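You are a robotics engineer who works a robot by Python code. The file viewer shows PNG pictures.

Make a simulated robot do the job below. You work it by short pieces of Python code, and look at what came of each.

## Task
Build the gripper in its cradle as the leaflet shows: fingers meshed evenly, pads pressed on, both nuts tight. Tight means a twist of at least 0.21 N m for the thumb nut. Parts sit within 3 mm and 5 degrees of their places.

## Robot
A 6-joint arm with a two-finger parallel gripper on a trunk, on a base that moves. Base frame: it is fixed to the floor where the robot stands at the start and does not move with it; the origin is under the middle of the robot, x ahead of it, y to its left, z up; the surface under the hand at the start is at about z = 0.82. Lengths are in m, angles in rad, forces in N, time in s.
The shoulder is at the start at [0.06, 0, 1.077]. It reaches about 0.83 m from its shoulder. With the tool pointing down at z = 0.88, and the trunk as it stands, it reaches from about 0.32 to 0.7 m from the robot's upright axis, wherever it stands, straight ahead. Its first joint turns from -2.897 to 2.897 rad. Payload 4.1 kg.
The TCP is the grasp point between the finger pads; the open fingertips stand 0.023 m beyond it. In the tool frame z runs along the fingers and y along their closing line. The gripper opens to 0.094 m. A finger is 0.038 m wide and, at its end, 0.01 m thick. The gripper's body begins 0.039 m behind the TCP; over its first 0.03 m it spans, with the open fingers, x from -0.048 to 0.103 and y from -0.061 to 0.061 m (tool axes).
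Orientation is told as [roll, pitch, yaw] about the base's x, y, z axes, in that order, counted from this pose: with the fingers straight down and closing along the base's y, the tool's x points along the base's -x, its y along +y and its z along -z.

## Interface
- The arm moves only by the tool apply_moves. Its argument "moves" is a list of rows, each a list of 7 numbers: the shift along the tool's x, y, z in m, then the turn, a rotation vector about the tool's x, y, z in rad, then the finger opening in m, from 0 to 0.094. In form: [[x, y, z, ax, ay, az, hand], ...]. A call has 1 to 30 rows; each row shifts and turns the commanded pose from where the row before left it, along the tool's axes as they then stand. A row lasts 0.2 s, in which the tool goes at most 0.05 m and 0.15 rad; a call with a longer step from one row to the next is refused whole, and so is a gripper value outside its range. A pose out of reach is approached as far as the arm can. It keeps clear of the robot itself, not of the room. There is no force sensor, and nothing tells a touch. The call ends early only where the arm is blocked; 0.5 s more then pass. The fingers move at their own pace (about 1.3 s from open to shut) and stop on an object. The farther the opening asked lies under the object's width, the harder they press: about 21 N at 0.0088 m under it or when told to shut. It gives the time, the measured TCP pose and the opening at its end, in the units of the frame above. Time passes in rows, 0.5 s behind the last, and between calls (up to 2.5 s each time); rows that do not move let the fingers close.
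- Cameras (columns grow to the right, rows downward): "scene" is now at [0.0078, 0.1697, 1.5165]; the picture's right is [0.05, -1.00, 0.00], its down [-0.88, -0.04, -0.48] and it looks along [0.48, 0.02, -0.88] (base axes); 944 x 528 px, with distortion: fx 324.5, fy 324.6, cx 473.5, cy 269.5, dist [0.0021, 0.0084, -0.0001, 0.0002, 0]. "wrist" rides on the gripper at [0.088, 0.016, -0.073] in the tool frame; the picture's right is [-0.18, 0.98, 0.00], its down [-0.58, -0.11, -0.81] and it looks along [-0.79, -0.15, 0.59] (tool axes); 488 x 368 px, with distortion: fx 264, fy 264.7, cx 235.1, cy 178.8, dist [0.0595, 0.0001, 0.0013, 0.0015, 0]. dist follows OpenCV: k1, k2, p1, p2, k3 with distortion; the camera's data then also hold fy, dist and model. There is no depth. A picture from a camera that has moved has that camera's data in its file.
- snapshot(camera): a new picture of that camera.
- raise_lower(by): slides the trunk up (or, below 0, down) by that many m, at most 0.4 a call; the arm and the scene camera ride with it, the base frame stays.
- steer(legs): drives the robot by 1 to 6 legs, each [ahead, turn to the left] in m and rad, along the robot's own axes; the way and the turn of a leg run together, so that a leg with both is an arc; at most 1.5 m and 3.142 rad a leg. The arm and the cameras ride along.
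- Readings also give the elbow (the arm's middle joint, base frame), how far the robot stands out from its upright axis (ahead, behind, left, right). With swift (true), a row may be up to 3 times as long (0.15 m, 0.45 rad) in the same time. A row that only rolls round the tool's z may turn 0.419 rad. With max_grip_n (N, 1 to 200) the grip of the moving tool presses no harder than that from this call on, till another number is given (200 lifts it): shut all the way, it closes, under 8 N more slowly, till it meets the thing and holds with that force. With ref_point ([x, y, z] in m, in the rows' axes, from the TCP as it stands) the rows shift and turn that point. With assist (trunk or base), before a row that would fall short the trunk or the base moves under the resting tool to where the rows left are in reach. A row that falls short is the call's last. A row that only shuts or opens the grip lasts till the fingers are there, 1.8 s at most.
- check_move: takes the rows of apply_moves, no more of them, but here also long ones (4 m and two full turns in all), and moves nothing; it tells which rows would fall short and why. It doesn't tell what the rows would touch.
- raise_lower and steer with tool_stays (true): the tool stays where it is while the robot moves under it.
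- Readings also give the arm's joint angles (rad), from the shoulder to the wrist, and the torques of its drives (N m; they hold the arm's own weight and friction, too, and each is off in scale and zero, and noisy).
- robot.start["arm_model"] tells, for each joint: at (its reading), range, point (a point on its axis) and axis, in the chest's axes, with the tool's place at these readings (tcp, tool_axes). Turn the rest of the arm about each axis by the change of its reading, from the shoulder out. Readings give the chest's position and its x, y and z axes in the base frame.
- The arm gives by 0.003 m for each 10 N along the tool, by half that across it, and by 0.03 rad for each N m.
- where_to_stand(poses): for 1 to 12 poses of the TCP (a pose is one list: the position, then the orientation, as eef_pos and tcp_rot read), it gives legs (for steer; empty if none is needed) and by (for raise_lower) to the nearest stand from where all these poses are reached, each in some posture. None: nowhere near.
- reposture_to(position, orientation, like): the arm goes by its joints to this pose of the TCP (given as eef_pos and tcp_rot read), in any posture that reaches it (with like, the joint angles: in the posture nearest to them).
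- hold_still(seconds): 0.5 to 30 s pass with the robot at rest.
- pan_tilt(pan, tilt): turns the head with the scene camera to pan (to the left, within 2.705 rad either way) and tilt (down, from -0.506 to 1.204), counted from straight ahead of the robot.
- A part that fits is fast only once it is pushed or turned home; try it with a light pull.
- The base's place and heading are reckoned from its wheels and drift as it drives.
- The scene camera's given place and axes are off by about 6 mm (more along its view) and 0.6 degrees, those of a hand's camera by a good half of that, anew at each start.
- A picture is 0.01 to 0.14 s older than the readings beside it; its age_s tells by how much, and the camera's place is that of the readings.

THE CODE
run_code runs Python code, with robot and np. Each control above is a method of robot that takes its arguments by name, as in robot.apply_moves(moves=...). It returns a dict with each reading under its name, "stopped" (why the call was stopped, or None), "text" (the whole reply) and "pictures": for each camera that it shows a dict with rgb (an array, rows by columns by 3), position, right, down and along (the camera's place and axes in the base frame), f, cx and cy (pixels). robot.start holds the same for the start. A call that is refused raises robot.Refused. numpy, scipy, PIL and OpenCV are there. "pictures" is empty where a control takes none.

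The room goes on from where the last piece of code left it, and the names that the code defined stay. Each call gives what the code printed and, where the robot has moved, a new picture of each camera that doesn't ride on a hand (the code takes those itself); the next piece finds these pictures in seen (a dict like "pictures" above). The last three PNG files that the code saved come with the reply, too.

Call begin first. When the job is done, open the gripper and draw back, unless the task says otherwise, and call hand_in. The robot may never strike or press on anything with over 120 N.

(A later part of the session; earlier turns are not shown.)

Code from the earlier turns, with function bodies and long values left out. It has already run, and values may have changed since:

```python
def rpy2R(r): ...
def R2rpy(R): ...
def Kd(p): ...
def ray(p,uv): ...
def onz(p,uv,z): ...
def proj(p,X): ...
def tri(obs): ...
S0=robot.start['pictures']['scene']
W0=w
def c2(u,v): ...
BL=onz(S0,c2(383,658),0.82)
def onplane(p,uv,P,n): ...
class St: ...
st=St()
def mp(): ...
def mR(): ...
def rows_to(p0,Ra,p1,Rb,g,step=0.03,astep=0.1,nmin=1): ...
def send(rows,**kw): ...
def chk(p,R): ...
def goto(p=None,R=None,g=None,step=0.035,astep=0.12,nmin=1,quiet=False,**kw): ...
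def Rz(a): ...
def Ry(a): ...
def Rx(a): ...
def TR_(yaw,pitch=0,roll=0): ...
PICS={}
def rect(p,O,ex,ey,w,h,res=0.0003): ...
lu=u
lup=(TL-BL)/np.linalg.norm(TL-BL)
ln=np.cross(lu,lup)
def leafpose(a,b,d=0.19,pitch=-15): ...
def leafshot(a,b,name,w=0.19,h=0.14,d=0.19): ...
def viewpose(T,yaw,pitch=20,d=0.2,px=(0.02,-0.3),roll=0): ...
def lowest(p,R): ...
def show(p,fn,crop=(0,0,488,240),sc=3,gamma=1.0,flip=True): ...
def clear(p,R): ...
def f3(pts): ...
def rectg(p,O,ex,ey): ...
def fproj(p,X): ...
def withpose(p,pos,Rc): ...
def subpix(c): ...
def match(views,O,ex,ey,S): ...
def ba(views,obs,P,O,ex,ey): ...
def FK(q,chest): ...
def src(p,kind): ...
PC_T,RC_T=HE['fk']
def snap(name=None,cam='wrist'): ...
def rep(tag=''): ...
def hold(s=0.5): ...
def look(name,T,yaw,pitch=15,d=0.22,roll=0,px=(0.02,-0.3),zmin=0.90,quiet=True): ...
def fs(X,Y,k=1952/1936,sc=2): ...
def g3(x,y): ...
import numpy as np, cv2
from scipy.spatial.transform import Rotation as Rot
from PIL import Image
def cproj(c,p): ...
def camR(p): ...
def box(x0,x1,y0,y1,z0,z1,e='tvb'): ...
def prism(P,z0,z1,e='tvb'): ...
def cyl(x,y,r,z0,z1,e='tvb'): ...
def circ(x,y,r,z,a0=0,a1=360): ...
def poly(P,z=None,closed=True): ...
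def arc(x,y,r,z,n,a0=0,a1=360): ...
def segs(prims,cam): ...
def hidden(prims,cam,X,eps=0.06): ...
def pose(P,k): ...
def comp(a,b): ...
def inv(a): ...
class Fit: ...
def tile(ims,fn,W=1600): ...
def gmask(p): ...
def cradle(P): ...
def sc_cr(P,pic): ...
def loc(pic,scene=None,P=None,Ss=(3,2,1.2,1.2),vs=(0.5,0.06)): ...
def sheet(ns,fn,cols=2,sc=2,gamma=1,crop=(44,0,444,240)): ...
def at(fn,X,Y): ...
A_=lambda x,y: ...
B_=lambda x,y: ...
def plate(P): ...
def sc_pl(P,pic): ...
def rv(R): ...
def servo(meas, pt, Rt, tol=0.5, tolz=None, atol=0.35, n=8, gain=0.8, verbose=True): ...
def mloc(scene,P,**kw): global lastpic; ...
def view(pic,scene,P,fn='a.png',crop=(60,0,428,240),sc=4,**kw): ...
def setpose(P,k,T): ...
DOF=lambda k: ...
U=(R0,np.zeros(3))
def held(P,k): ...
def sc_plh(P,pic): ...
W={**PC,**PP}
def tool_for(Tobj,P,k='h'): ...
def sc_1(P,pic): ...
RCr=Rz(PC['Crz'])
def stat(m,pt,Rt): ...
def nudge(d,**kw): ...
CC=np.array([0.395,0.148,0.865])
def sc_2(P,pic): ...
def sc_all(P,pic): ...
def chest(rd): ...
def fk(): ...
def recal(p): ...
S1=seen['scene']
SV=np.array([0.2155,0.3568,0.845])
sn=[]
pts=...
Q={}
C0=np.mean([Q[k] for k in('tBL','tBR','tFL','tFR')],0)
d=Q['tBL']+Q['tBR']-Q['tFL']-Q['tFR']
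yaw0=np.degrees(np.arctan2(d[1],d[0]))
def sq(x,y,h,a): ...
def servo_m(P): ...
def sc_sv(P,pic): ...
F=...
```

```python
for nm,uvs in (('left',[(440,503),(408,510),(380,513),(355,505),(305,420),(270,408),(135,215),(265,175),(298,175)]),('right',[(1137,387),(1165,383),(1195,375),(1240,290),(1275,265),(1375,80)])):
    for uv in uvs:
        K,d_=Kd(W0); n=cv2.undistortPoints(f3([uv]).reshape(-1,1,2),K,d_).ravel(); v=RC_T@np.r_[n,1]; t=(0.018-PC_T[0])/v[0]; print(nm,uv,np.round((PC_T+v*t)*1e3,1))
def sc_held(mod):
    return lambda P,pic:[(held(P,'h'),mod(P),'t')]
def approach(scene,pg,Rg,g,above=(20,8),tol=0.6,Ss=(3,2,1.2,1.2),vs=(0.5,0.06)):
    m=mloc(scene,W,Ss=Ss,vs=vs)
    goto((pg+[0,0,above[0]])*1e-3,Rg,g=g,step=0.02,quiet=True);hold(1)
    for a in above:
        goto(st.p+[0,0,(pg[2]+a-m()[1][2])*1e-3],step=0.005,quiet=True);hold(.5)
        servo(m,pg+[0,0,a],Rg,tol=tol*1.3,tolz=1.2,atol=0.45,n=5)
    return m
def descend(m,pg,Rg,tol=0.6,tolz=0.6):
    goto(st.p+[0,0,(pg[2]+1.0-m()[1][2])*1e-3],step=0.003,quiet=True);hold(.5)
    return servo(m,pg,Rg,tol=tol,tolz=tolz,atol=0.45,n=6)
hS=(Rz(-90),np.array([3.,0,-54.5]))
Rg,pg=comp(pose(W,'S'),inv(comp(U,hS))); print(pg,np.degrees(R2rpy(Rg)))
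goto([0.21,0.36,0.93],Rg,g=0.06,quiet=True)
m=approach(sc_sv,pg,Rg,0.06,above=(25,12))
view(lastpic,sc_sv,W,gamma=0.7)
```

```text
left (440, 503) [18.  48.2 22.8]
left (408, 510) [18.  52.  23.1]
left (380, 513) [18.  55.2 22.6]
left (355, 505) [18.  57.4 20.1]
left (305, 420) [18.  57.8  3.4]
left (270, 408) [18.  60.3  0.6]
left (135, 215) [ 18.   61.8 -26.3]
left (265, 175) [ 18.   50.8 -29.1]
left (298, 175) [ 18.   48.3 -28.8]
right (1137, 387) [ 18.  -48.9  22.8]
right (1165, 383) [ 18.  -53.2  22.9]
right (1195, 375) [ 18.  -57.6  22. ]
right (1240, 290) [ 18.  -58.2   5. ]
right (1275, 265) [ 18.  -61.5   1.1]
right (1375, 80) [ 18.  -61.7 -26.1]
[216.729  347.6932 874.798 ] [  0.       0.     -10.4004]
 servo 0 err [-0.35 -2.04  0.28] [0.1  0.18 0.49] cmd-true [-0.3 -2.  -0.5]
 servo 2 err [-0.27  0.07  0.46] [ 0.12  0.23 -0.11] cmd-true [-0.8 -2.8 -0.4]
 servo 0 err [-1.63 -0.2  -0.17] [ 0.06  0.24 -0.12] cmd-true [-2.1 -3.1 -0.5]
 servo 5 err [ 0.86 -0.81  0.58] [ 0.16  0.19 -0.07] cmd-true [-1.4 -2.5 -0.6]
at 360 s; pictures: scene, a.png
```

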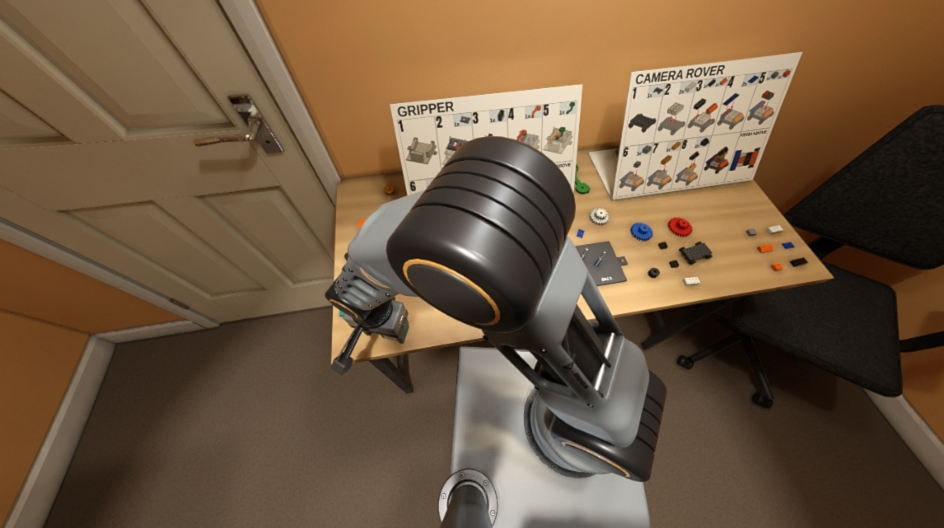

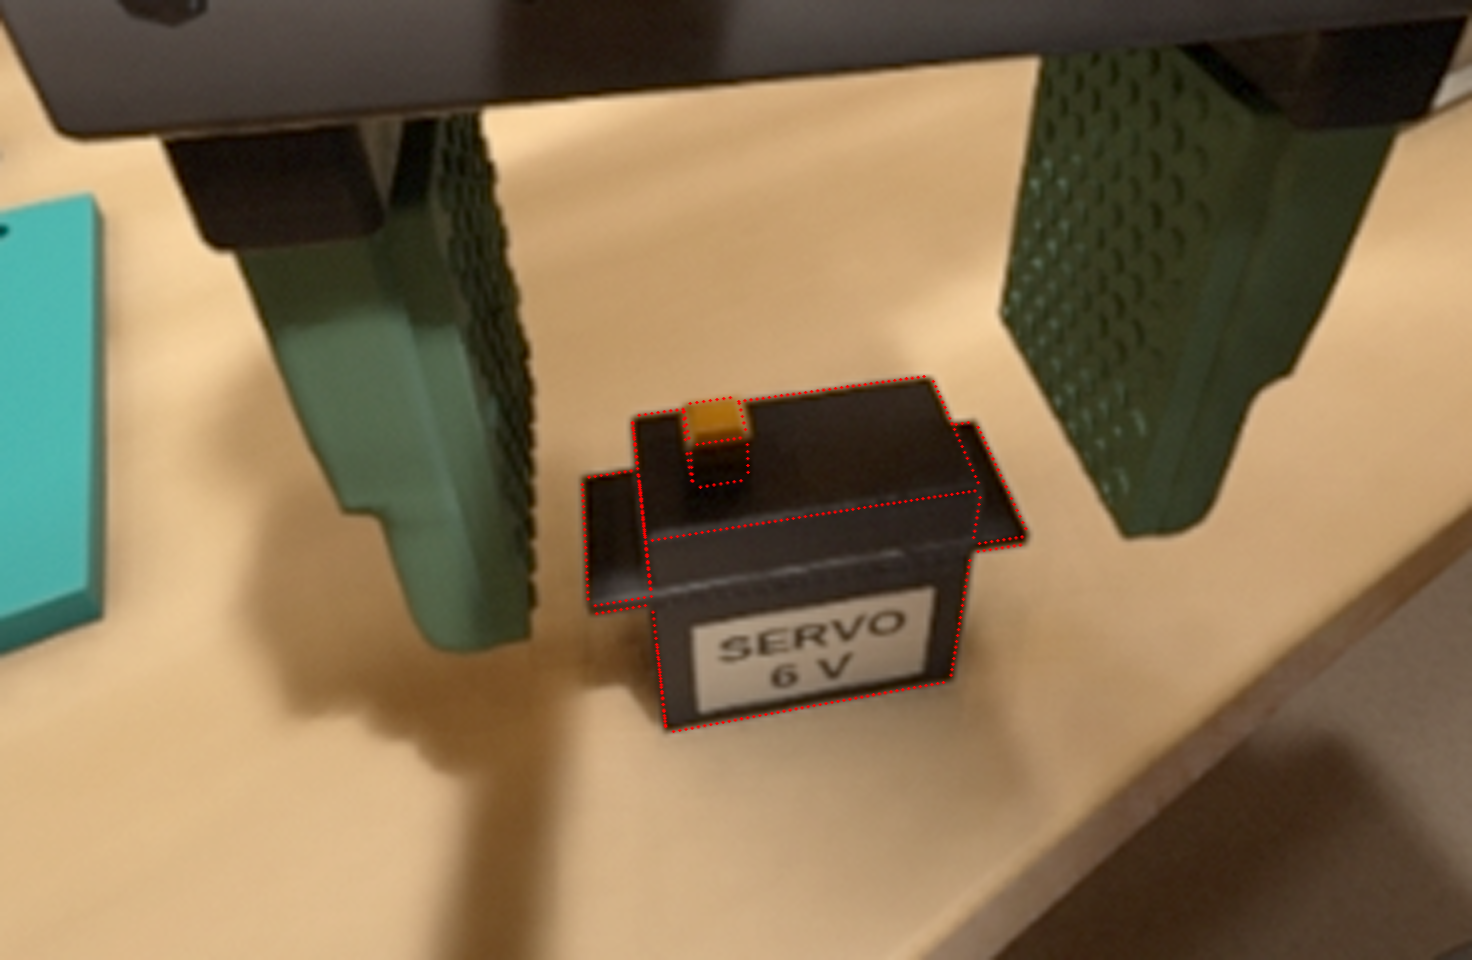

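```python
def servo(meas,pt,Rt,tol=0.5,tolz=None,atol=0.35,n=8,gain=0.6,verbose=True):
    tolz=tol*1.5 if tolz is None else tolz
    for k in range(n+1):
        R,p=meas(); e=np.array(pt)-p; er=rv(Rt@R.T)
        ok=np.linalg.norm(e[:2])<tol and abs(e[2])<tolz and np.abs(er).max()<atol
        if verbose and (ok or k==n or verbose>1): print(' servo',k,'err',np.round(e,2),np.round(er,2),'cmd-true',np.round(st.p*1e3-p,1))
        if ok or k==n: return ok
        if np.abs(e).max()>8 or np.abs(er).max()>6: raise RuntimeError('big error %s %s'%(e,er))
        gg=np.where(np.abs(e)>1.6,0.9,gain); ga=np.where(np.abs(er)>0.7,0.9,gain)
        goto(st.p+gg*e*1e-3*np.array([1,1,abs(e[2])>tolz*.5]),Rot.from_rotvec(np.radians(er)*ga*(np.abs(er)>atol*.6)).as_matrix()@st.R,quiet=True); hold(0.5)
def grasp(g,m,scene,k,mod,lift=0.015,gamma=0.7,dof=None,prior={},**kw):
    R_,p_=m()
    goto(g=g,quiet=True,**kw);hold(1);rep('gripped')
    setpose(W,'h',comp(inv(U),comp(inv((R_,p_)),pose(W,k)))); print('before',[round(W[x],2) for x in DOF('h')])
    goto(st.p+[0,0,lift],step=0.005,quiet=True);hold(1)
    pic=snap(k+'held')
    F=Fit(sc_held(mod),W,[pic],(PC_T,RC_T),gmask).run(dof or DOF('h'),pv=False,Ss=(4,3,2,1.2,1.2),prior=prior); W.update(F.P)
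    view(pic,sc_held(mod),W,gamma=gamma)
descend(m,pg,Rg,tol=0.8)
grasp(0.025,m,sc_sv,'S',servo_m)
```

```text
servo 1 err [-0.06 -0.38 -0.16] [0.16 0.17 0.09] cmd-true [-1.8 -2.8 -0.5]
gripped fk [0.2177 0.3484 0.8751] err [2.7 3.2 0.7] rot [-0.12 -0.38 -0.48] w 0.0391 q [-1.148, 0.522, 0.0, 2.114, -0.009, 0.506, 1.339] tq [0.12, -13.51, 0.41, -4.46, 0.01, 0.01, 0.06]
before [np.float64(2.82), np.float64(-0.26), np.float64(-54.68), np.float64(-0.2), np.float64(0.13), np.float64(-89.92)]
n [100] med|r| [0.21]
hx 2.68(0.28)  hy 0.61(0.18)  hz -53.78(0.42)  hrx 1.30(0.44)  hry 1.30(0.33)  hrz -89.49(0.56)
at 367 s; pictures: scene, a.png
```

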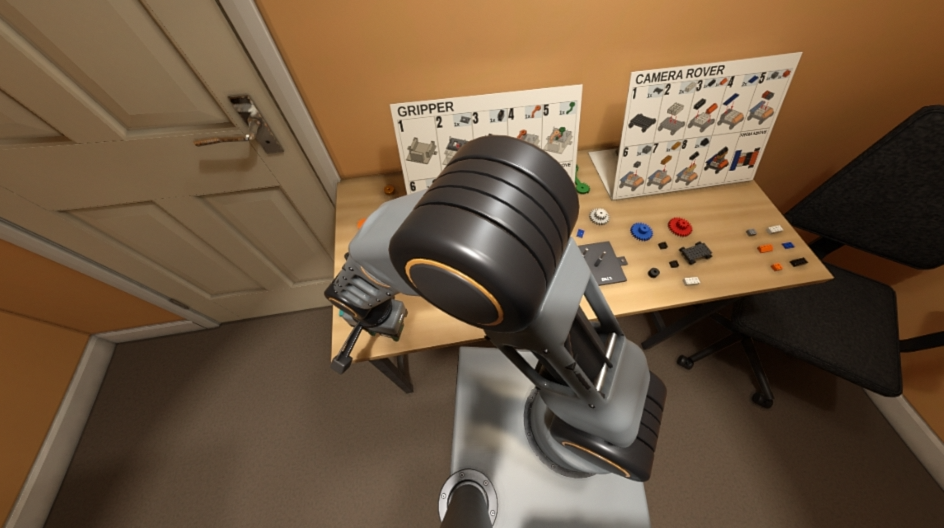

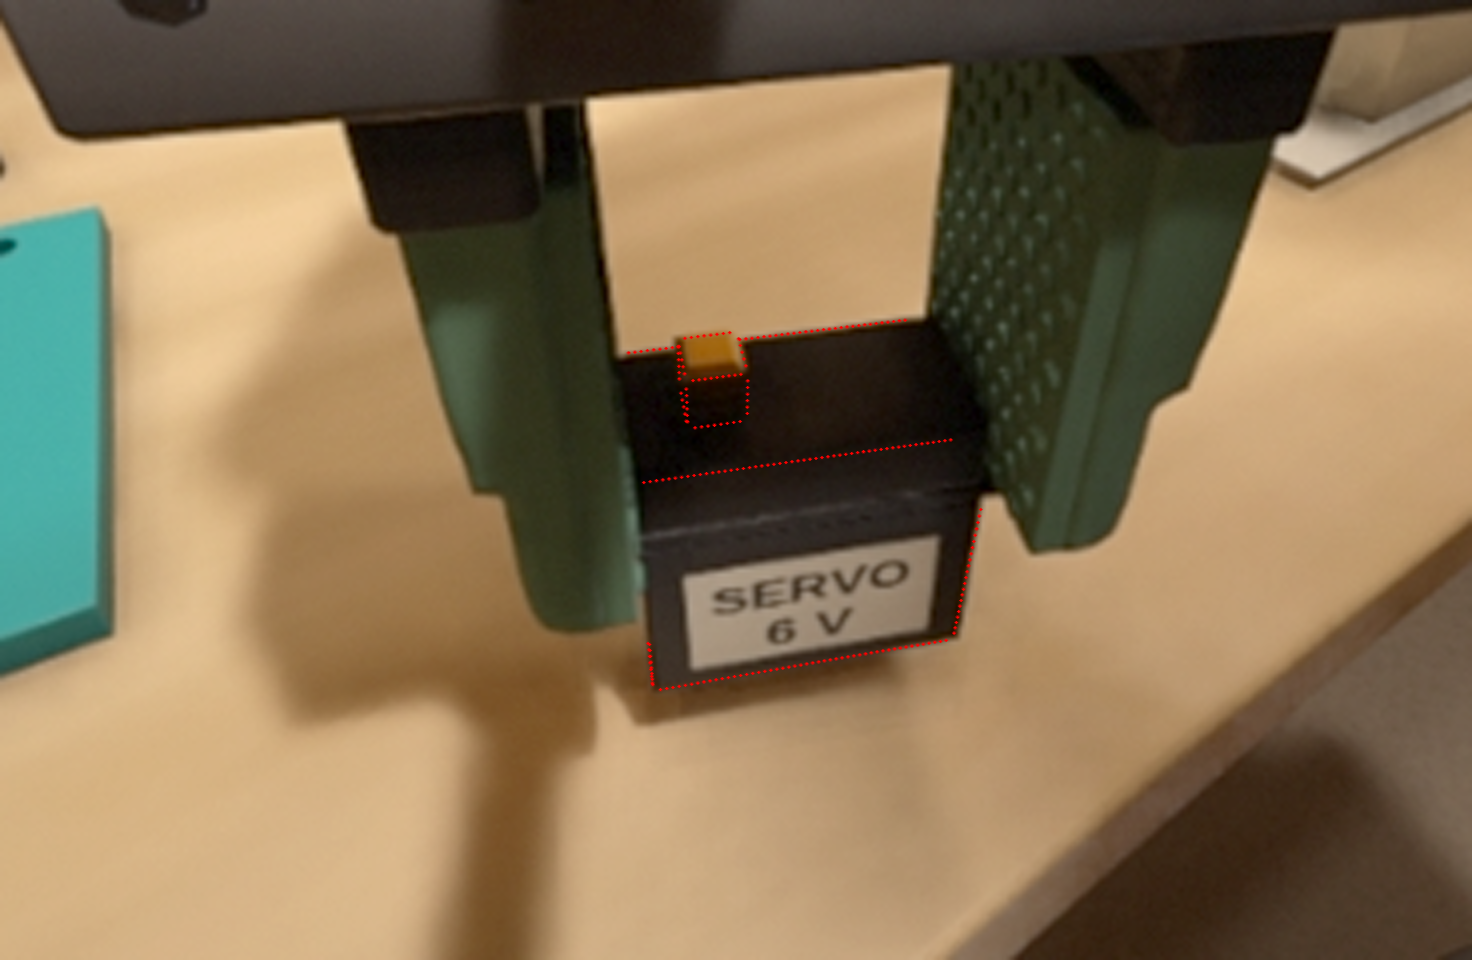

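```python
_sm=servo_m
def servo_m(P):
    y=-P['Sb']-0.15
    return _sm(P)+[poly([(-P['Sl'],y,P['Sl0']),(P['Sl'],y,P['Sl0']),(P['Sl'],y,P['Sl1']),(-P['Sl'],y,P['Sl1'])])]
W.update(Sl=15.5,Sl0=2.5,Sl1=21.)
pre=lastpic
F=Fit(sc_sv,W,[PICS[n] for n in sn]+[pre],(PC_T,RC_T),gmask).run([k for k in W if k[0]=='S'],Ss=(3,2,1.5,1.2,1.2),vs=(0.3,0.05),prior=dict(Sqa=10)); W.update(F.P)
R_,p_=F.tool(6); setpose(W,'h',comp(inv(U),comp(inv((R_,p_)),pose(W,'S')))); print([round(float(W[x]),2) for x in DOF('h')])
hpri=dict(hrx=(0,.25),hrz=(-90,.25),hy=(0,.2),hz=0.2,hry=0.5,hx=0.5)
F=Fit(sc_held(servo_m),W,[PICS['Sheld']],(PC_T,RC_T),gmask).run(DOF('h'),pv=False,Ss=(3,2,1.2,1.2),prior=hpri); W.update(F.P)
def PF(P): return comp(pose(P,'C'),pose(P,'P'))
def sc_3(P,pic): return sc_2(P,pic)+[(held(P,'h'),servo_m(P),'t')]
# target: servo bottom level with the plate's top
Tsv=comp(PF(W),(np.eye(3),np.array([(W['w0']+W['w1'])/2,(W['wy0']+W['wy1'])/2,W['pt']])))
Rt,pt=tool_for(Tsv,W); print(pt,np.degrees(R2rpy(Rt)))
goto([st.p[0],st.p[1],0.99],step=0.02,quiet=True)
goto([pt[0]*1e-3,pt[1]*1e-3,0.99],Rt,step=0.025,astep=0.1,quiet=True)
goto(pt*1e-3+[0,0,0.012],Rt,step=0.012);hold(1)
m=mloc(sc_3,W,vs=(0.4,0.05))
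servo(m,pt+[0,0,8],Rt,tol=0.5,tolz=1,atol=0.3)
view(lastpic,sc_3,W,gamma=0.7)
```

```text
n [183, 192, 247, 209, 215, 183, 269] med|r| [0.31, 0.2, 0.24, 0.2, 0.21, 0.37, 0.18]
Sx 219.77(0.13)  Sy 347.14(0.12)  Sz 820.68(0.26)  Srz -100.41(0.10)  Sa 19.79(0.05)  Sb 9.76(0.04)  Sh 39.05(0.16)  Sf 26.94(0.06)  Sf1 29.12(0.18)  Sf0 27.59(0.18)  Sqx -10.29(0.09)  Sqy 0.10(0.11)  Sqh 3.34(0.06)  Sqa 0.33(1.91)  SqZ 46.13(0.20)  Sl 15.24(0.09)  Sl0 3.44(0.16)  Sl1 22.15(0.15)
[2.59, -0.24, -54.17, -0.21, 0.13, -89.93]
n [163] med|r| [0.13]
hx 2.74(0.12)  hy 0.04(0.10)  hz -54.17(0.16)  hrx 0.00(0.18)  hry 0.25(0.24)  hrz -90.00(0.20)
[400.747  166.7752 917.961 ] [ -0.2368   0.0431 103.0386]
 fk [0.4015 0.17   0.9313] err [0.7 3.2 1.3] rot [-0.11 -0.11 -0.5 ] w 0.0391 q [-0.463, 0.372, 0.0, 2.119, -0.007, 0.646, -1.321] tq [0.0, -12.63, 0.34, -5.27, -0.01, -0.15, 0.06]
 servo 2 err [-0.2  -0.2  -0.83] [ 0.07  0.21 -0.09] cmd-true [-0.9 -3.6 -2. ]
at 377 s; pictures: scene, a.png
```

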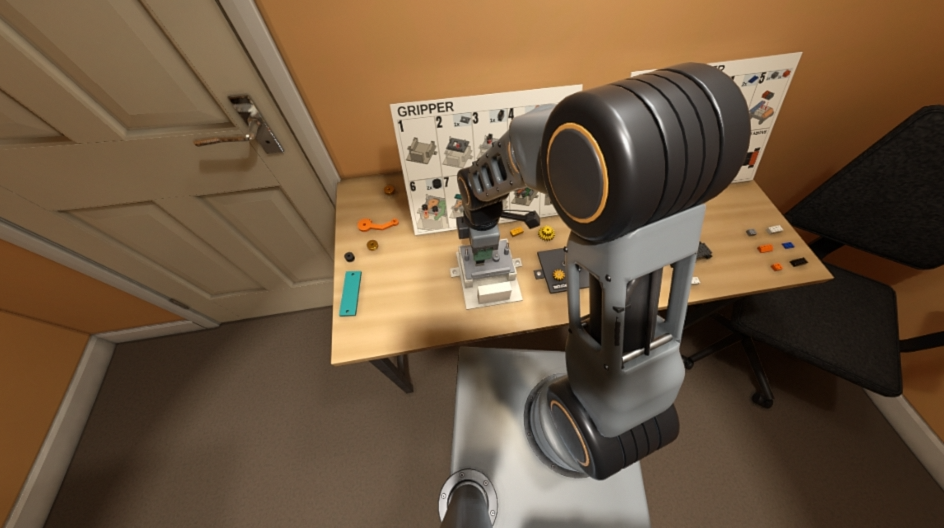

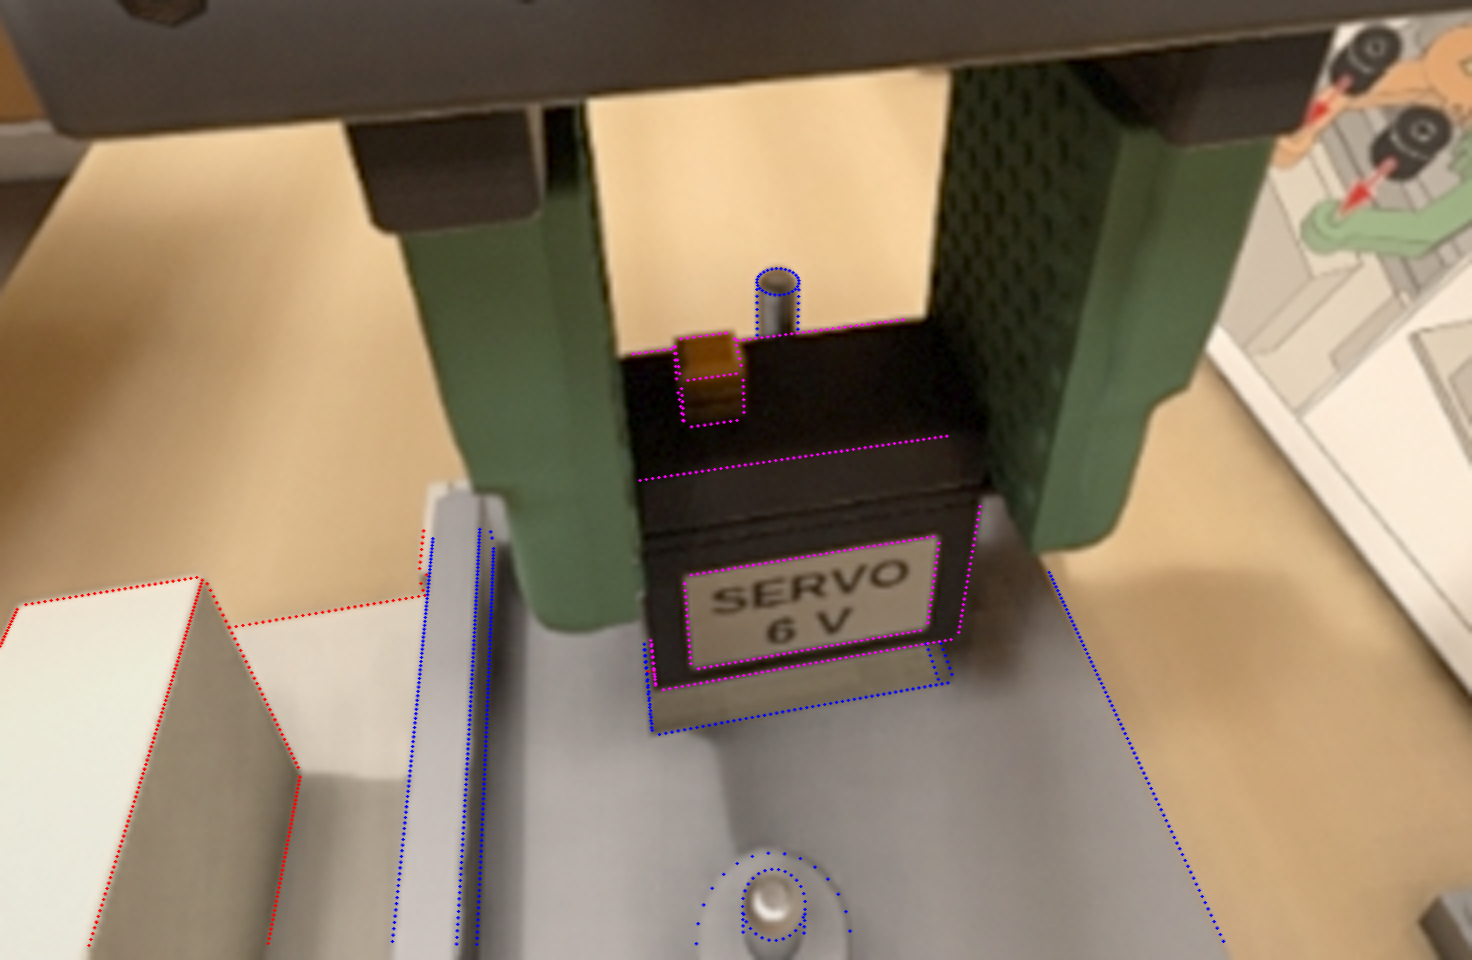

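```python
def feed(m,pt,Rt,zend,dz=1.8,lag0=None,maxlag=2.6,k=0.5,nmax=30):
    # steps down along the axis through pt, with lateral correction; stops at zend or at contact
    R,p=m(); e=RCr.T@(p-pt); lag0=(st.p*1e3-p)[2] if lag0 is None else lag0
    for i in range(nmax):
        d=min(dz,max(e[2]-zend,1.0))
        nudge([-k*e[0]*(abs(e[0])>.2),-k*e[1]*(abs(e[1])>.2),-d]); e=stat(m,pt,Rt); lag=(st.p*1e3-pt)[2]-e[2]-lag0
        if lag<-maxlag: print('contact, lag',round(lag,1)); return False,e
        if e[2]<=zend+0.3: return True,e
    return False,e
servo(m,pt+[0,0,3.5],Rt,tol=0.5,tolz=1,atol=0.3)
if servo(m,pt+[0,0,1.6],Rt,tol=0.35,tolz=0.7,atol=0.3,n=15):
    print(feed(m,pt,Rt,-5,lag0=-1.2))
view(lastpic,sc_3,W,gamma=0.7)
```

```text
servo 8 err [-0.53  0.49  0.36] [ 0.07 -0.15 -0.06] cmd-true [-1.8 -1.8 -1.2]
 servo 13 err [-0.07 -0.28 -0.46] [ 0.14 -0.23 -0.08] cmd-true [-1.4 -1.3 -1.9]
at [0.17 0.37 0.41] [-0.08  0.25  0.  ] cmd-true [-1.7 -1.2 -2.1] [0.05, -12.62, 0.32, -5.36, 0.01, -0.02, 0.09] 0.0391
at [ 0.16  0.35 -1.92] [-0.08  0.25 -0.03] cmd-true [-1.7 -1.4 -1.6] [-0.03, -12.49, 0.46, -5.28, 0.02, -0.12, 0.09] 0.0391
at [ 0.22  0.56 -3.46] [-0.08  0.24 -0.01] cmd-true [-1.7 -1.8 -1.8] [0.17, -12.93, 0.16, -5.24, 0.0, -0.05, 0.06] 0.0391
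at [ 0.22  0.68 -4.68] [-0.08  0.24  0.01] cmd-true [-1.8 -2.2 -2.1] [0.08, -13.02, 0.3, -5.22, 0.03, -0.01, 0.04] 0.0391
at [ 0.22 -0.04 -5.92] [-0.07  0.24 -0.02] cmd-true [-1.9 -1.8 -1.9] [-0.28, -13.58, 0.21, -5.44, -0.06, 0.04, 0.07] 0.0391
(True, array([ 0.2173, -0.038 , -5.9155]))
at 403 s; pictures: scene, a.png
```

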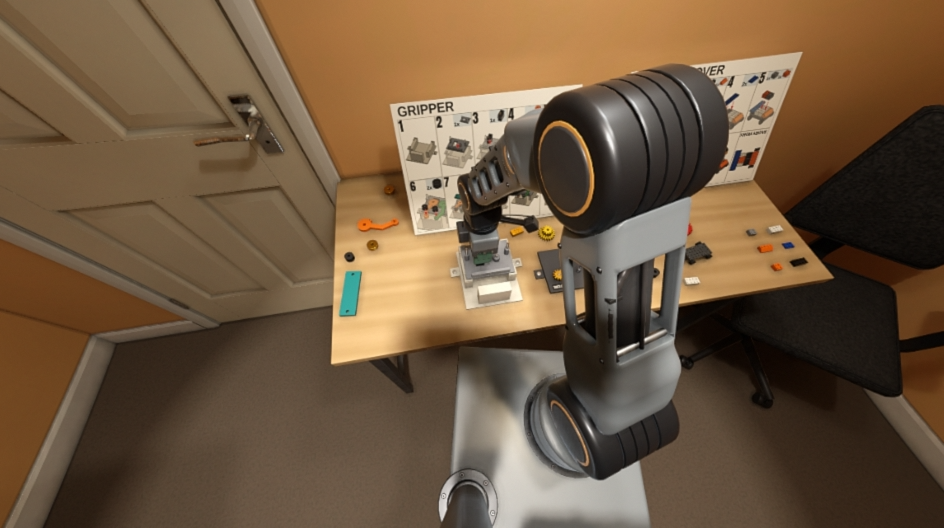

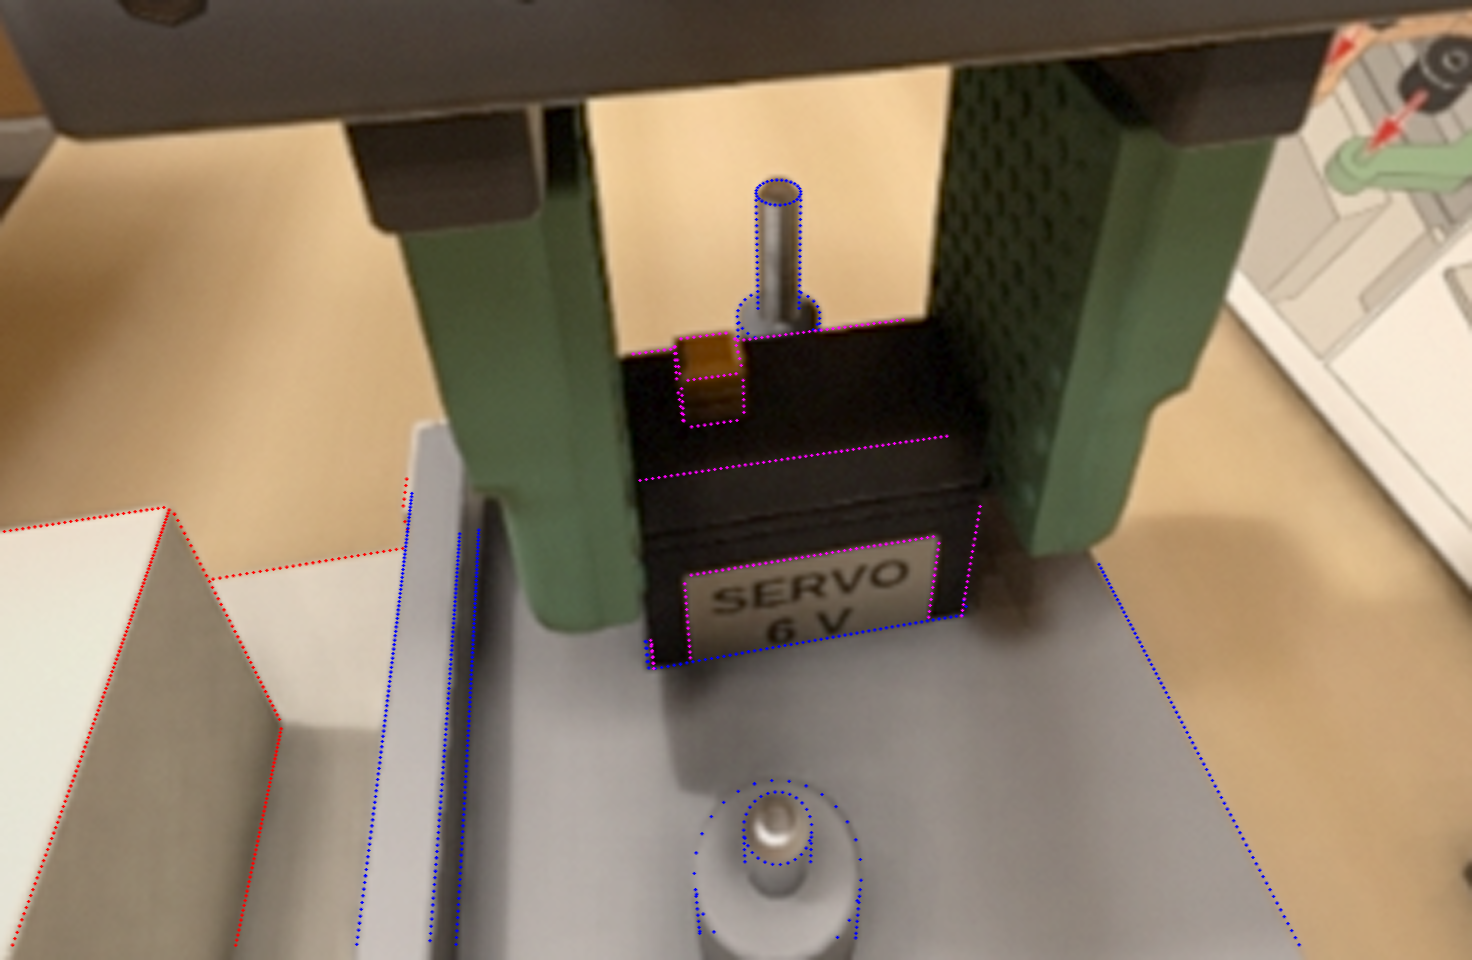

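```python
print(feed(m,pt,Rt,-23,dz=3,lag0=-1.6))
print(feed(m,pt,Rt,-30,dz=1.5,lag0=-1.6,maxlag=3.0))
view(lastpic,sc_3,W,gamma=0.7)
```

```text
at [ 0.34  0.58 -8.88] [-0.1   0.32  0.  ] cmd-true [-2.2 -2.4 -1.9] [0.06, -13.06, 0.46, -5.09, -0.01, -0.02, 0.06] 0.0391
at [ -0.17  -0.19 -11.9 ] [-0.06  0.14 -0.08] cmd-true [-1.8 -1.9 -1.9] [0.13, -12.86, 0.36, -4.08, -0.04, 0.39, 0.03] 0.0391
at [ -0.21  -0.38 -14.04] [ 0.12  0.1  -0.07] cmd-true [-1.8 -1.8 -2.8] [0.94, -12.6, 0.21, -4.17, -0.28, 0.3, 0.0] 0.0391
at [  0.38  -0.38 -18.34] [ 0.1   0.37 -0.02] cmd-true [-2.3 -1.6 -1.5] [1.41, -12.97, 0.38, -4.78, -0.43, 0.02, 0.0] 0.0391
at [  0.36  -0.2  -20.66] [-0.08  0.29 -0.  ] cmd-true [-2.4 -1.6 -2.1] [0.48, -13.35, 0.16, -5.06, -0.09, 0.01, 0.04] 0.0391
at [  0.4   -0.03 -22.87] [-0.14  0.29  0.01] cmd-true [-2.7 -1.6 -2.3] [0.09, -13.52, 0.24, -5.09, 0.02, -0.02, 0.05] 0.0391
(True, array([  0.4017,  -0.0346, -22.8739]))
at [ -0.15  -0.31 -24.95] [-0.03  0.18 -0.04] cmd-true [-2.3 -1.3 -1.7] [0.4, -12.76, 0.37, -3.63, -0.15, 0.41, 0.0] 0.0391
at [ -0.21  -0.18 -26.02] [-0.08  0.08  0.03] cmd-true [-2.3 -1.3 -2.1] [-0.11, -12.25, 0.36, -3.54, 0.06, 0.53, 0.04] 0.0391
at [ -0.06  -0.14 -27.28] [-0.11  0.21  0.02] cmd-true [-2.3 -1.4 -2.4] [-0.09, -12.27, 0.41, -4.29, 0.04, 0.1, 0.07] 0.0391
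at [ -0.07  -0.1  -27.3 ] [-0.04  0.13  0.03] cmd-true [-2.3 -1.4 -3.8] [0.05, -11.9, 0.47, -4.17, 0.04, 0.03, 0.04] 0.0391
at [ -0.15  -0.04 -27.42] [0.03 0.07 0.06] cmd-true [-2.2 -1.5 -5.2] [-0.39, -9.97, 0.34, -2.63, 0.09, 0.19, 0.07] 0.0391
contact, lag -3.6
(False, array([ -0.1519,  -0.0416, -27.4225]))
at 413 s; pictures: scene, a.png
```

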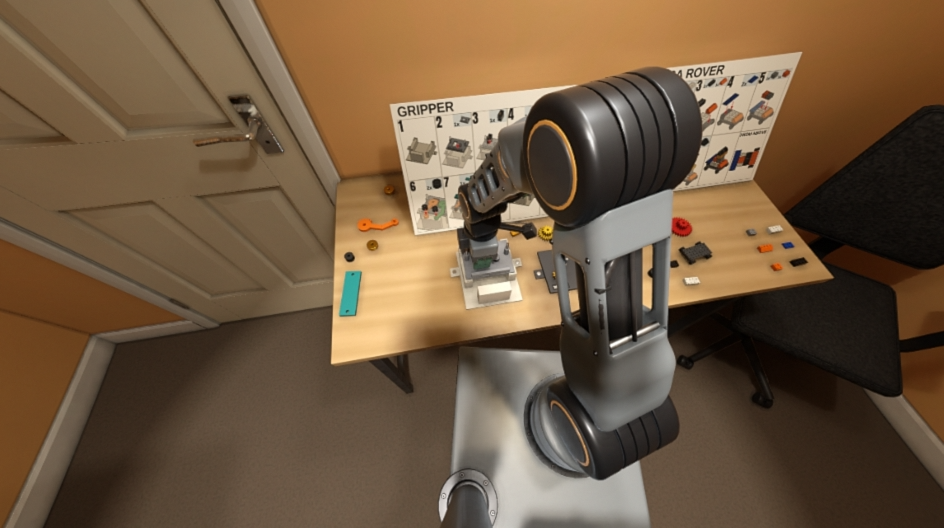

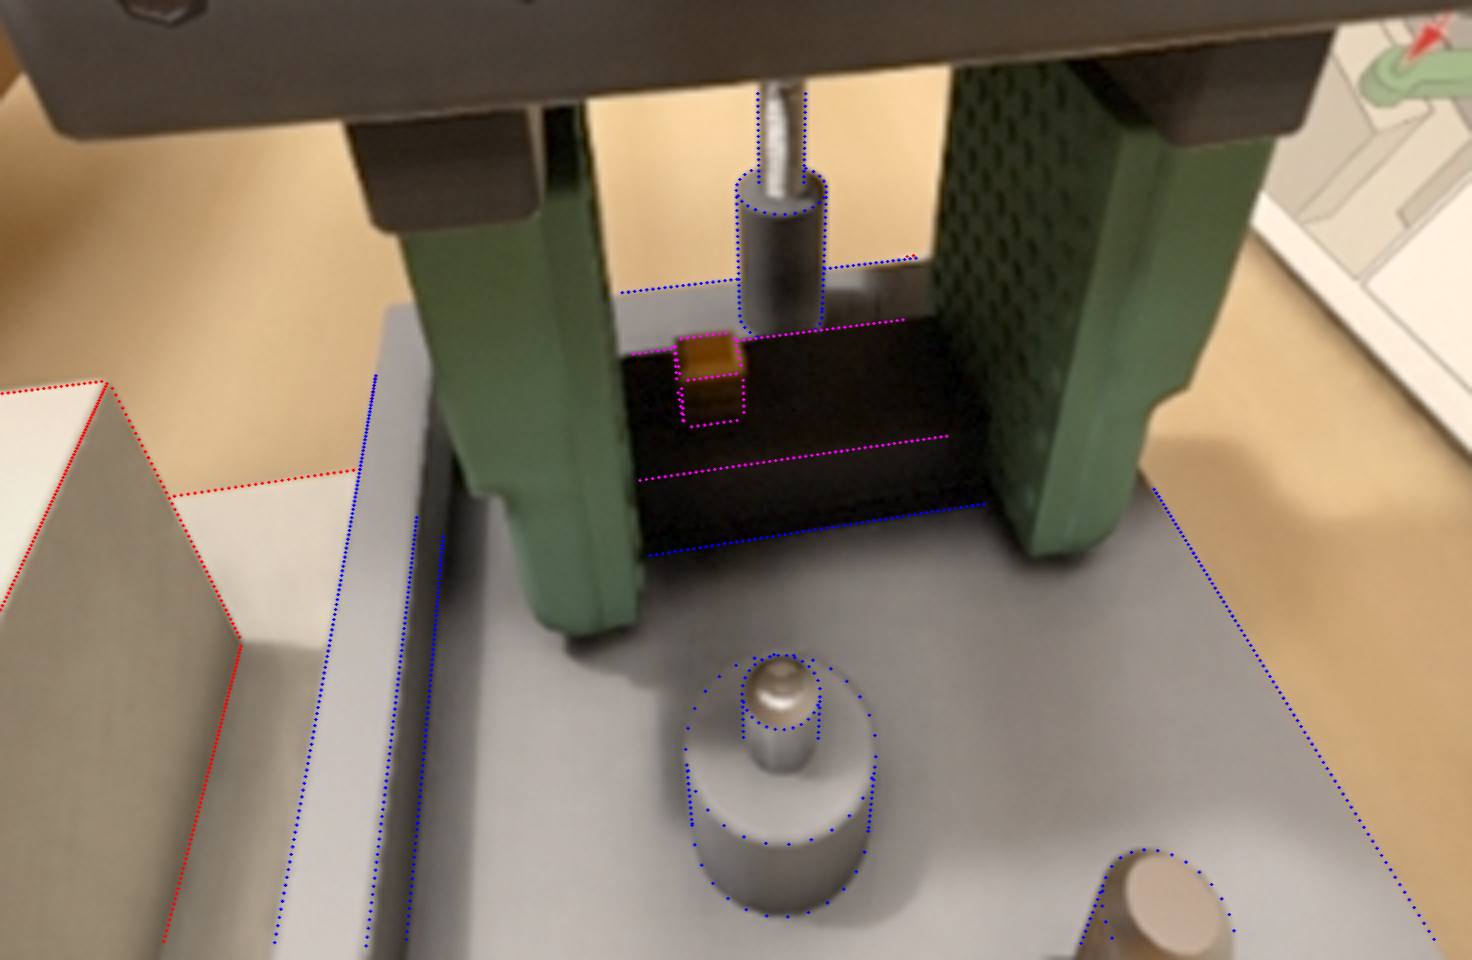

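```python
nudge([0,0,-2]);stat(m,pt,Rt)
nudge([0,0,4.5]);stat(m,pt,Rt)
goto(g=0.048,quiet=True);hold(1)
goto(st.p+[0,0,0.06],step=0.008,quiet=True); goto(g=0.094,quiet=True)
bn=[]
for k,(yaw,pi,d) in enumerate([(103,0,.2),(45,10,.2),(-10,0,.2),(-60,5,.2)]):
    if look('b%d'%k,CC+[0,0.01,0.005],yaw,pi,d,zmin=0.915) is not None: bn.append('b%d'%k)
setpose(W,'V',(np.eye(3),np.array([4.6,20,W['pt']-27.4])))
def sc_4(P,pic): return sc_2(P,pic)+[(comp(PF(P),pose(P,'V')),servo_m(P),'w')]
F=Fit(sc_4,W,[PICS[n] for n in bn],(PC_T,RC_T),gmask).run(['Px','Py','Prz']+DOF('V')+['Sqa','Sqx','Sqh'],Ss=(3,2,1.2,1.2),vs=(0.3,0.05)); print(np.round(F.d,2)); W.update(F.P)
tile([F.draw(i,sc=4,gamma=.7,crop=(140,20,340,180)) for i in range(len(bn))],'a.png')
```

```text
at [ -0.18   0.01 -27.41] [0.06 0.   0.06] cmd-true [-2.2 -1.5 -7.2] [-0.48, -8.12, 0.25, -2.01, 0.16, 0.07, 0.06] 0.0391
at [ -0.09   0.15 -27.33] [-0.03  0.13  0.04] cmd-true [-2.3 -1.7 -2.8] [-0.04, -11.64, 0.33, -4.16, 0.07, 0.01, 0.02] 0.0391
n [730, 949, 1121, 1044] med|r| [0.25, 0.17, 0.21, 0.22]
Px -0.52(0.04)  Py -0.44(0.04)  Prz -0.03(0.04)  Vx 4.05(0.16)  Vy 20.14(0.25)  Vz -19.66(0.10)  Vrx 0.03(0.38)  Vry 0.25(0.26)  Vrz 0.42(0.20)  Sqa 0.52(2.59)  Sqx -9.95(0.14)  Sqh 3.28(0.09)
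[[-0.34 -0.1  -0.39  0.01  0.03 -0.04]
 [-0.58  0.08  0.02 -0.01  0.02  0.01]
 [ 0.05  0.04 -0.36 -0.02  0.   -0.01]
 [ 0.5  -0.08  0.11  0.01 -0.03  0.  ]]
at 433 s; pictures: scene, a.png
```

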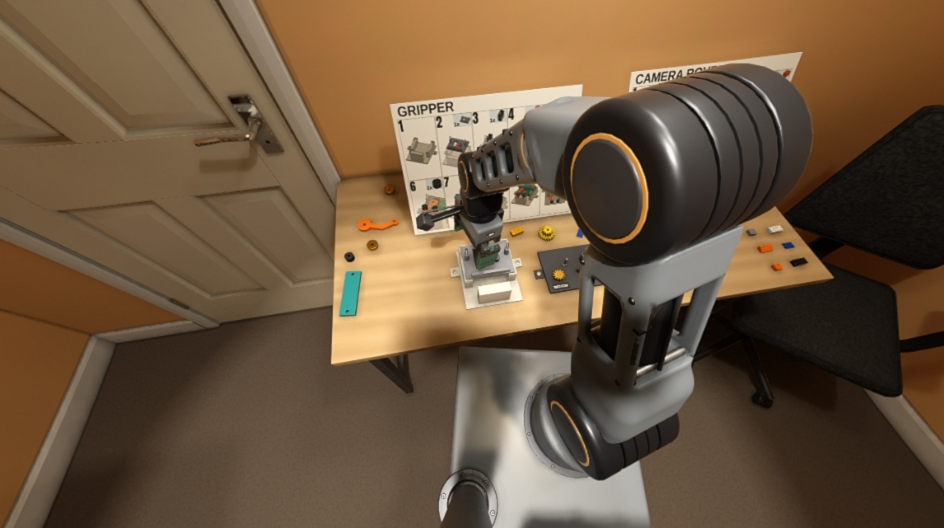

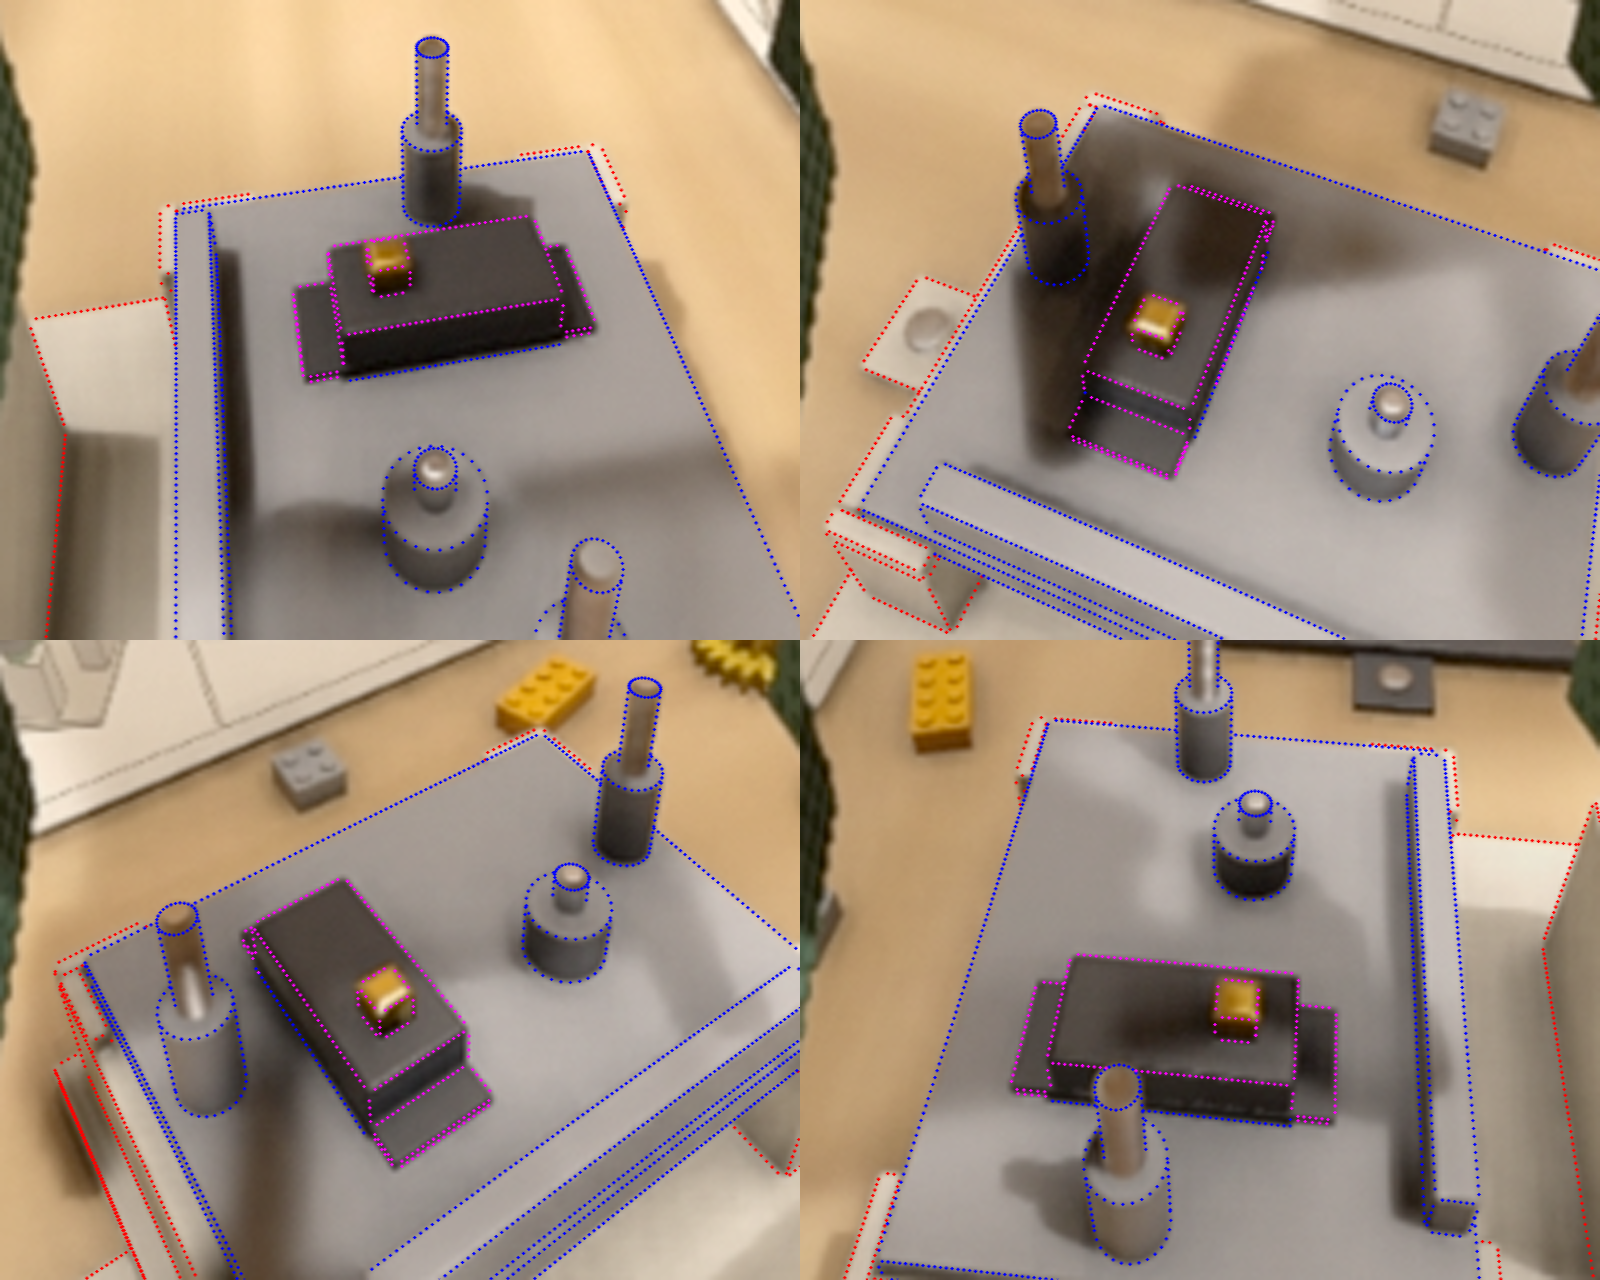

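```python
for n,p_ in dict(orH=(0.512,0.484),orM=(0.515,0.45),nutA=(0.638,0.439),green=(0.67,-0.108),greenM=(0.70,-0.10),pad1=(0.413,0.5),nutB=(0.449,0.45),pad2=(0.402,-0.25)).items():
    print(n,chk([*p_,0.845],TR_(13,0))[:330])
    print('   ',robot.where_to_stand(poses=[[*p_,0.845,0,0,0.2]])['text'])
for z in (0.0,0.3,0.6,0.8,0.9): print(z,onz(S0,(461,348),z),onz(S0,(468,497),z),onz(S0,(410,392),z))
r=robot.pan_tilt(pan=1.2,tilt=1.2); Image.fromarray(r['pictures']['scene']['rgb']).save('a.png') if r['pictures'] else None
r=robot.pan_tilt(pan=0.047,tilt=1.07); print(r['text'])
```

```text
orH would fall short: row 1 (row 1: the arm is stretched; short by 0.016 m and 0.052 rad; no clear posture reaches the last pose from here; it does with the base 0.1 m ahead and 0.0 to the left; it does with the tool turned by [0.436, -0.279, 0.0] rad about the base axes; with assist the robot looks for a place from which the rows a
    legs: [[0.0, 1.107], [0.1677, 0.0], [0.0, -1.107]]
by: -0.2
orM every row is in reach
    legs: [[0.0, 0.464], [0.1677, 0.0], [0.0, -0.464]]
by: -0.2
nutA would fall short: row 1 (row 1: the arm is stretched; short by 0.082 m and 0.262 rad; no clear posture reaches the last pose from here; it does with the base 0.2 m ahead and 0.0 to the left; with assist the robot looks for a place from which the rows are in reach)
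    legs: [[0.0, 0.785], [0.2121, 0.0], [0.0, -0.785]]
by: -0.2
green every row is in reach
    legs: [[0.15, 0.0]]
by: -0.2
greenM every row is in reach
    legs: [[0.15, 0.0]]
by: -0.2
pad1 every row is in reach
    legs: [[0.0, -1.25], [-0.2372, 0.0], [0.0, 1.25]]
by: 0.0
nutB every row is in reach
    legs: [[0.0, 0.785], [0.1061, 0.0], [0.0, -0.785]]
by: -0.2
pad2 every row is in reach
    legs: []
by: 0.0
0.0 [0.4139 0.2474 0.    ] [-0.1591  0.1831  0.    ] [0.2085 0.4595 0.    ]
0.3 [0.3336 0.232  0.3   ] [-0.1261  0.1804  0.3   ] [0.1688 0.4022 0.3   ]
0.6 [0.2532 0.2167 0.6   ] [-0.0931  0.1778  0.6   ] [0.1291 0.3449 0.6   ]
0.8 [0.1997 0.2064 0.8   ] [-0.0711  0.176   0.8   ] [0.1026 0.3066 0.8   ]
0.9 [0.1729 0.2013 0.9   ] [-0.0601  0.1751  0.9   ] [0.0894 0.2875 0.9   ]
time: 436.1
eef_pos: [0.3857, 0.1795, 0.962]
tcp_rot: [0.004, 0.082, -1.052]
gripper_width: 0.0943
joint angles: [-0.461, 0.281, 0.0, 2.14, 0.126, 0.726, 1.421]
joint torques: [0.1, -11.35, 0.34, -5.9, 0.09, -0.04, 0.07]
elbow: [0.1701, 0.0535, 1.3669]
trunk travel left (down, up): [-0.507, 0.083]
robot x, y, heading: [-0.0035, -0.0018, 0.001]
stands out: [0.451, 0.255, 0.284, 0.268]
chest position: [0.0004, 0.0001, 1.0779]
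chest axes: [[1.0, 0.0, 0.0], [0.0, 1.0, -0.0001], [0.0, 0.0001, 1.0]]
head pan, tilt: [0.045, 1.072]
at 436 s; pictures: scene
```

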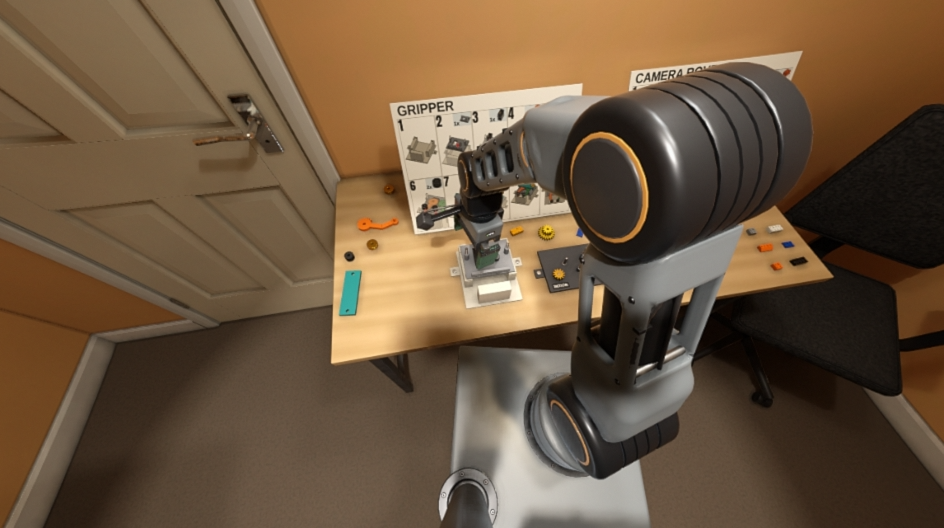

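```python
def leafdist(P):
    # distance of points to the leaflet board (a rectangle), m
    d=P-BL; a=d@lu;b=d@lup;c=d@ln
    return np.sqrt(np.maximum(0,np.maximum(-a,a-0.425))**2+np.maximum(0,np.maximum(-b,b-0.305))**2+c**2)
g_=lambda a,b,n:np.linspace(a,b,n)
def handpts(w=0.094):
    h=w/2+0.015
    return np.array([(x,y,z) for x in(-.019,.019) for y in (-h,h) for z in g_(-.03,.023,4)]+[(x,y,z) for x in g_(-.05,.04,5) for y in g_(-.063,.063,7) for z in g_(-.039,-.11,4)]+[(x,y,z) for x in g_(.04,.11,4) for y in g_(-.01,.04,3) for z in g_(-.05,-.11,3)]+[(.05*np.cos(a),.05*np.sin(a),z) for a in g_(0,6.28,13) for z in g_(-.11,-.23,6)])
def clear(p,R):
    P=handpts(st.g)@R.T+p
    return leafdist(P).min(),P[:,2].min()
def look(name,T,yaw,pitch=15,d=0.22,roll=0,px=(0.02,-0.3),zmin=0.90,quiet=True,cmin=0.025):
    p,R=viewpose(T,yaw,pitch,d,px,roll)
    t=chk(p,R)
    if 'every row' not in t: print(name,t[:110]); return
    rv_=Rot.from_matrix(st.R.T@R).as_rotvec()
    cs=[clear(st.p+(p-st.p)*s,st.R@Rot.from_rotvec(rv_*s).as_matrix()) for s in np.linspace(0.05,1,14)]
    if min(c[1] for c in cs)<zmin or min(c[0] for c in cs)<cmin: print(name,'too close',np.min(cs,0)); return
    goto(p,R,quiet=True,astep=0.1,step=0.03); hold(1)
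    if not quiet: rep(name)
    return snap(name)
goto([0.38,0.3,0.98],TR_(0,0),quiet=True);goto([0.42,0.42,0.95],TR_(0,0),quiet=True)
OR=np.array([0.517,0.455,0.825]); on=[]
for k,(yaw,pi,d,ro) in enumerate([(-10,0,.21,0),(20,0,.19,0),(50,0,.2,0),(85,0,.21,10),(-50,-5,.22,-15)]):
    if look('or%d'%k,OR,yaw,pi,d,roll=ro,zmin=0.87) is not None: on.append('or%d'%k)
sheet(on,'a.png',cols=2,sc=4,crop=(140,20,340,170))
```

```text
or2 too close [0.0241 0.8819]
or3 too close [0.0016 0.8816]
or4 would fall short: row 1 (row 1: the arm is stretched; short by 0.05 m and 0.89 rad; no clear posture reaches t
at 444 s; pictures: scene, a.png
```

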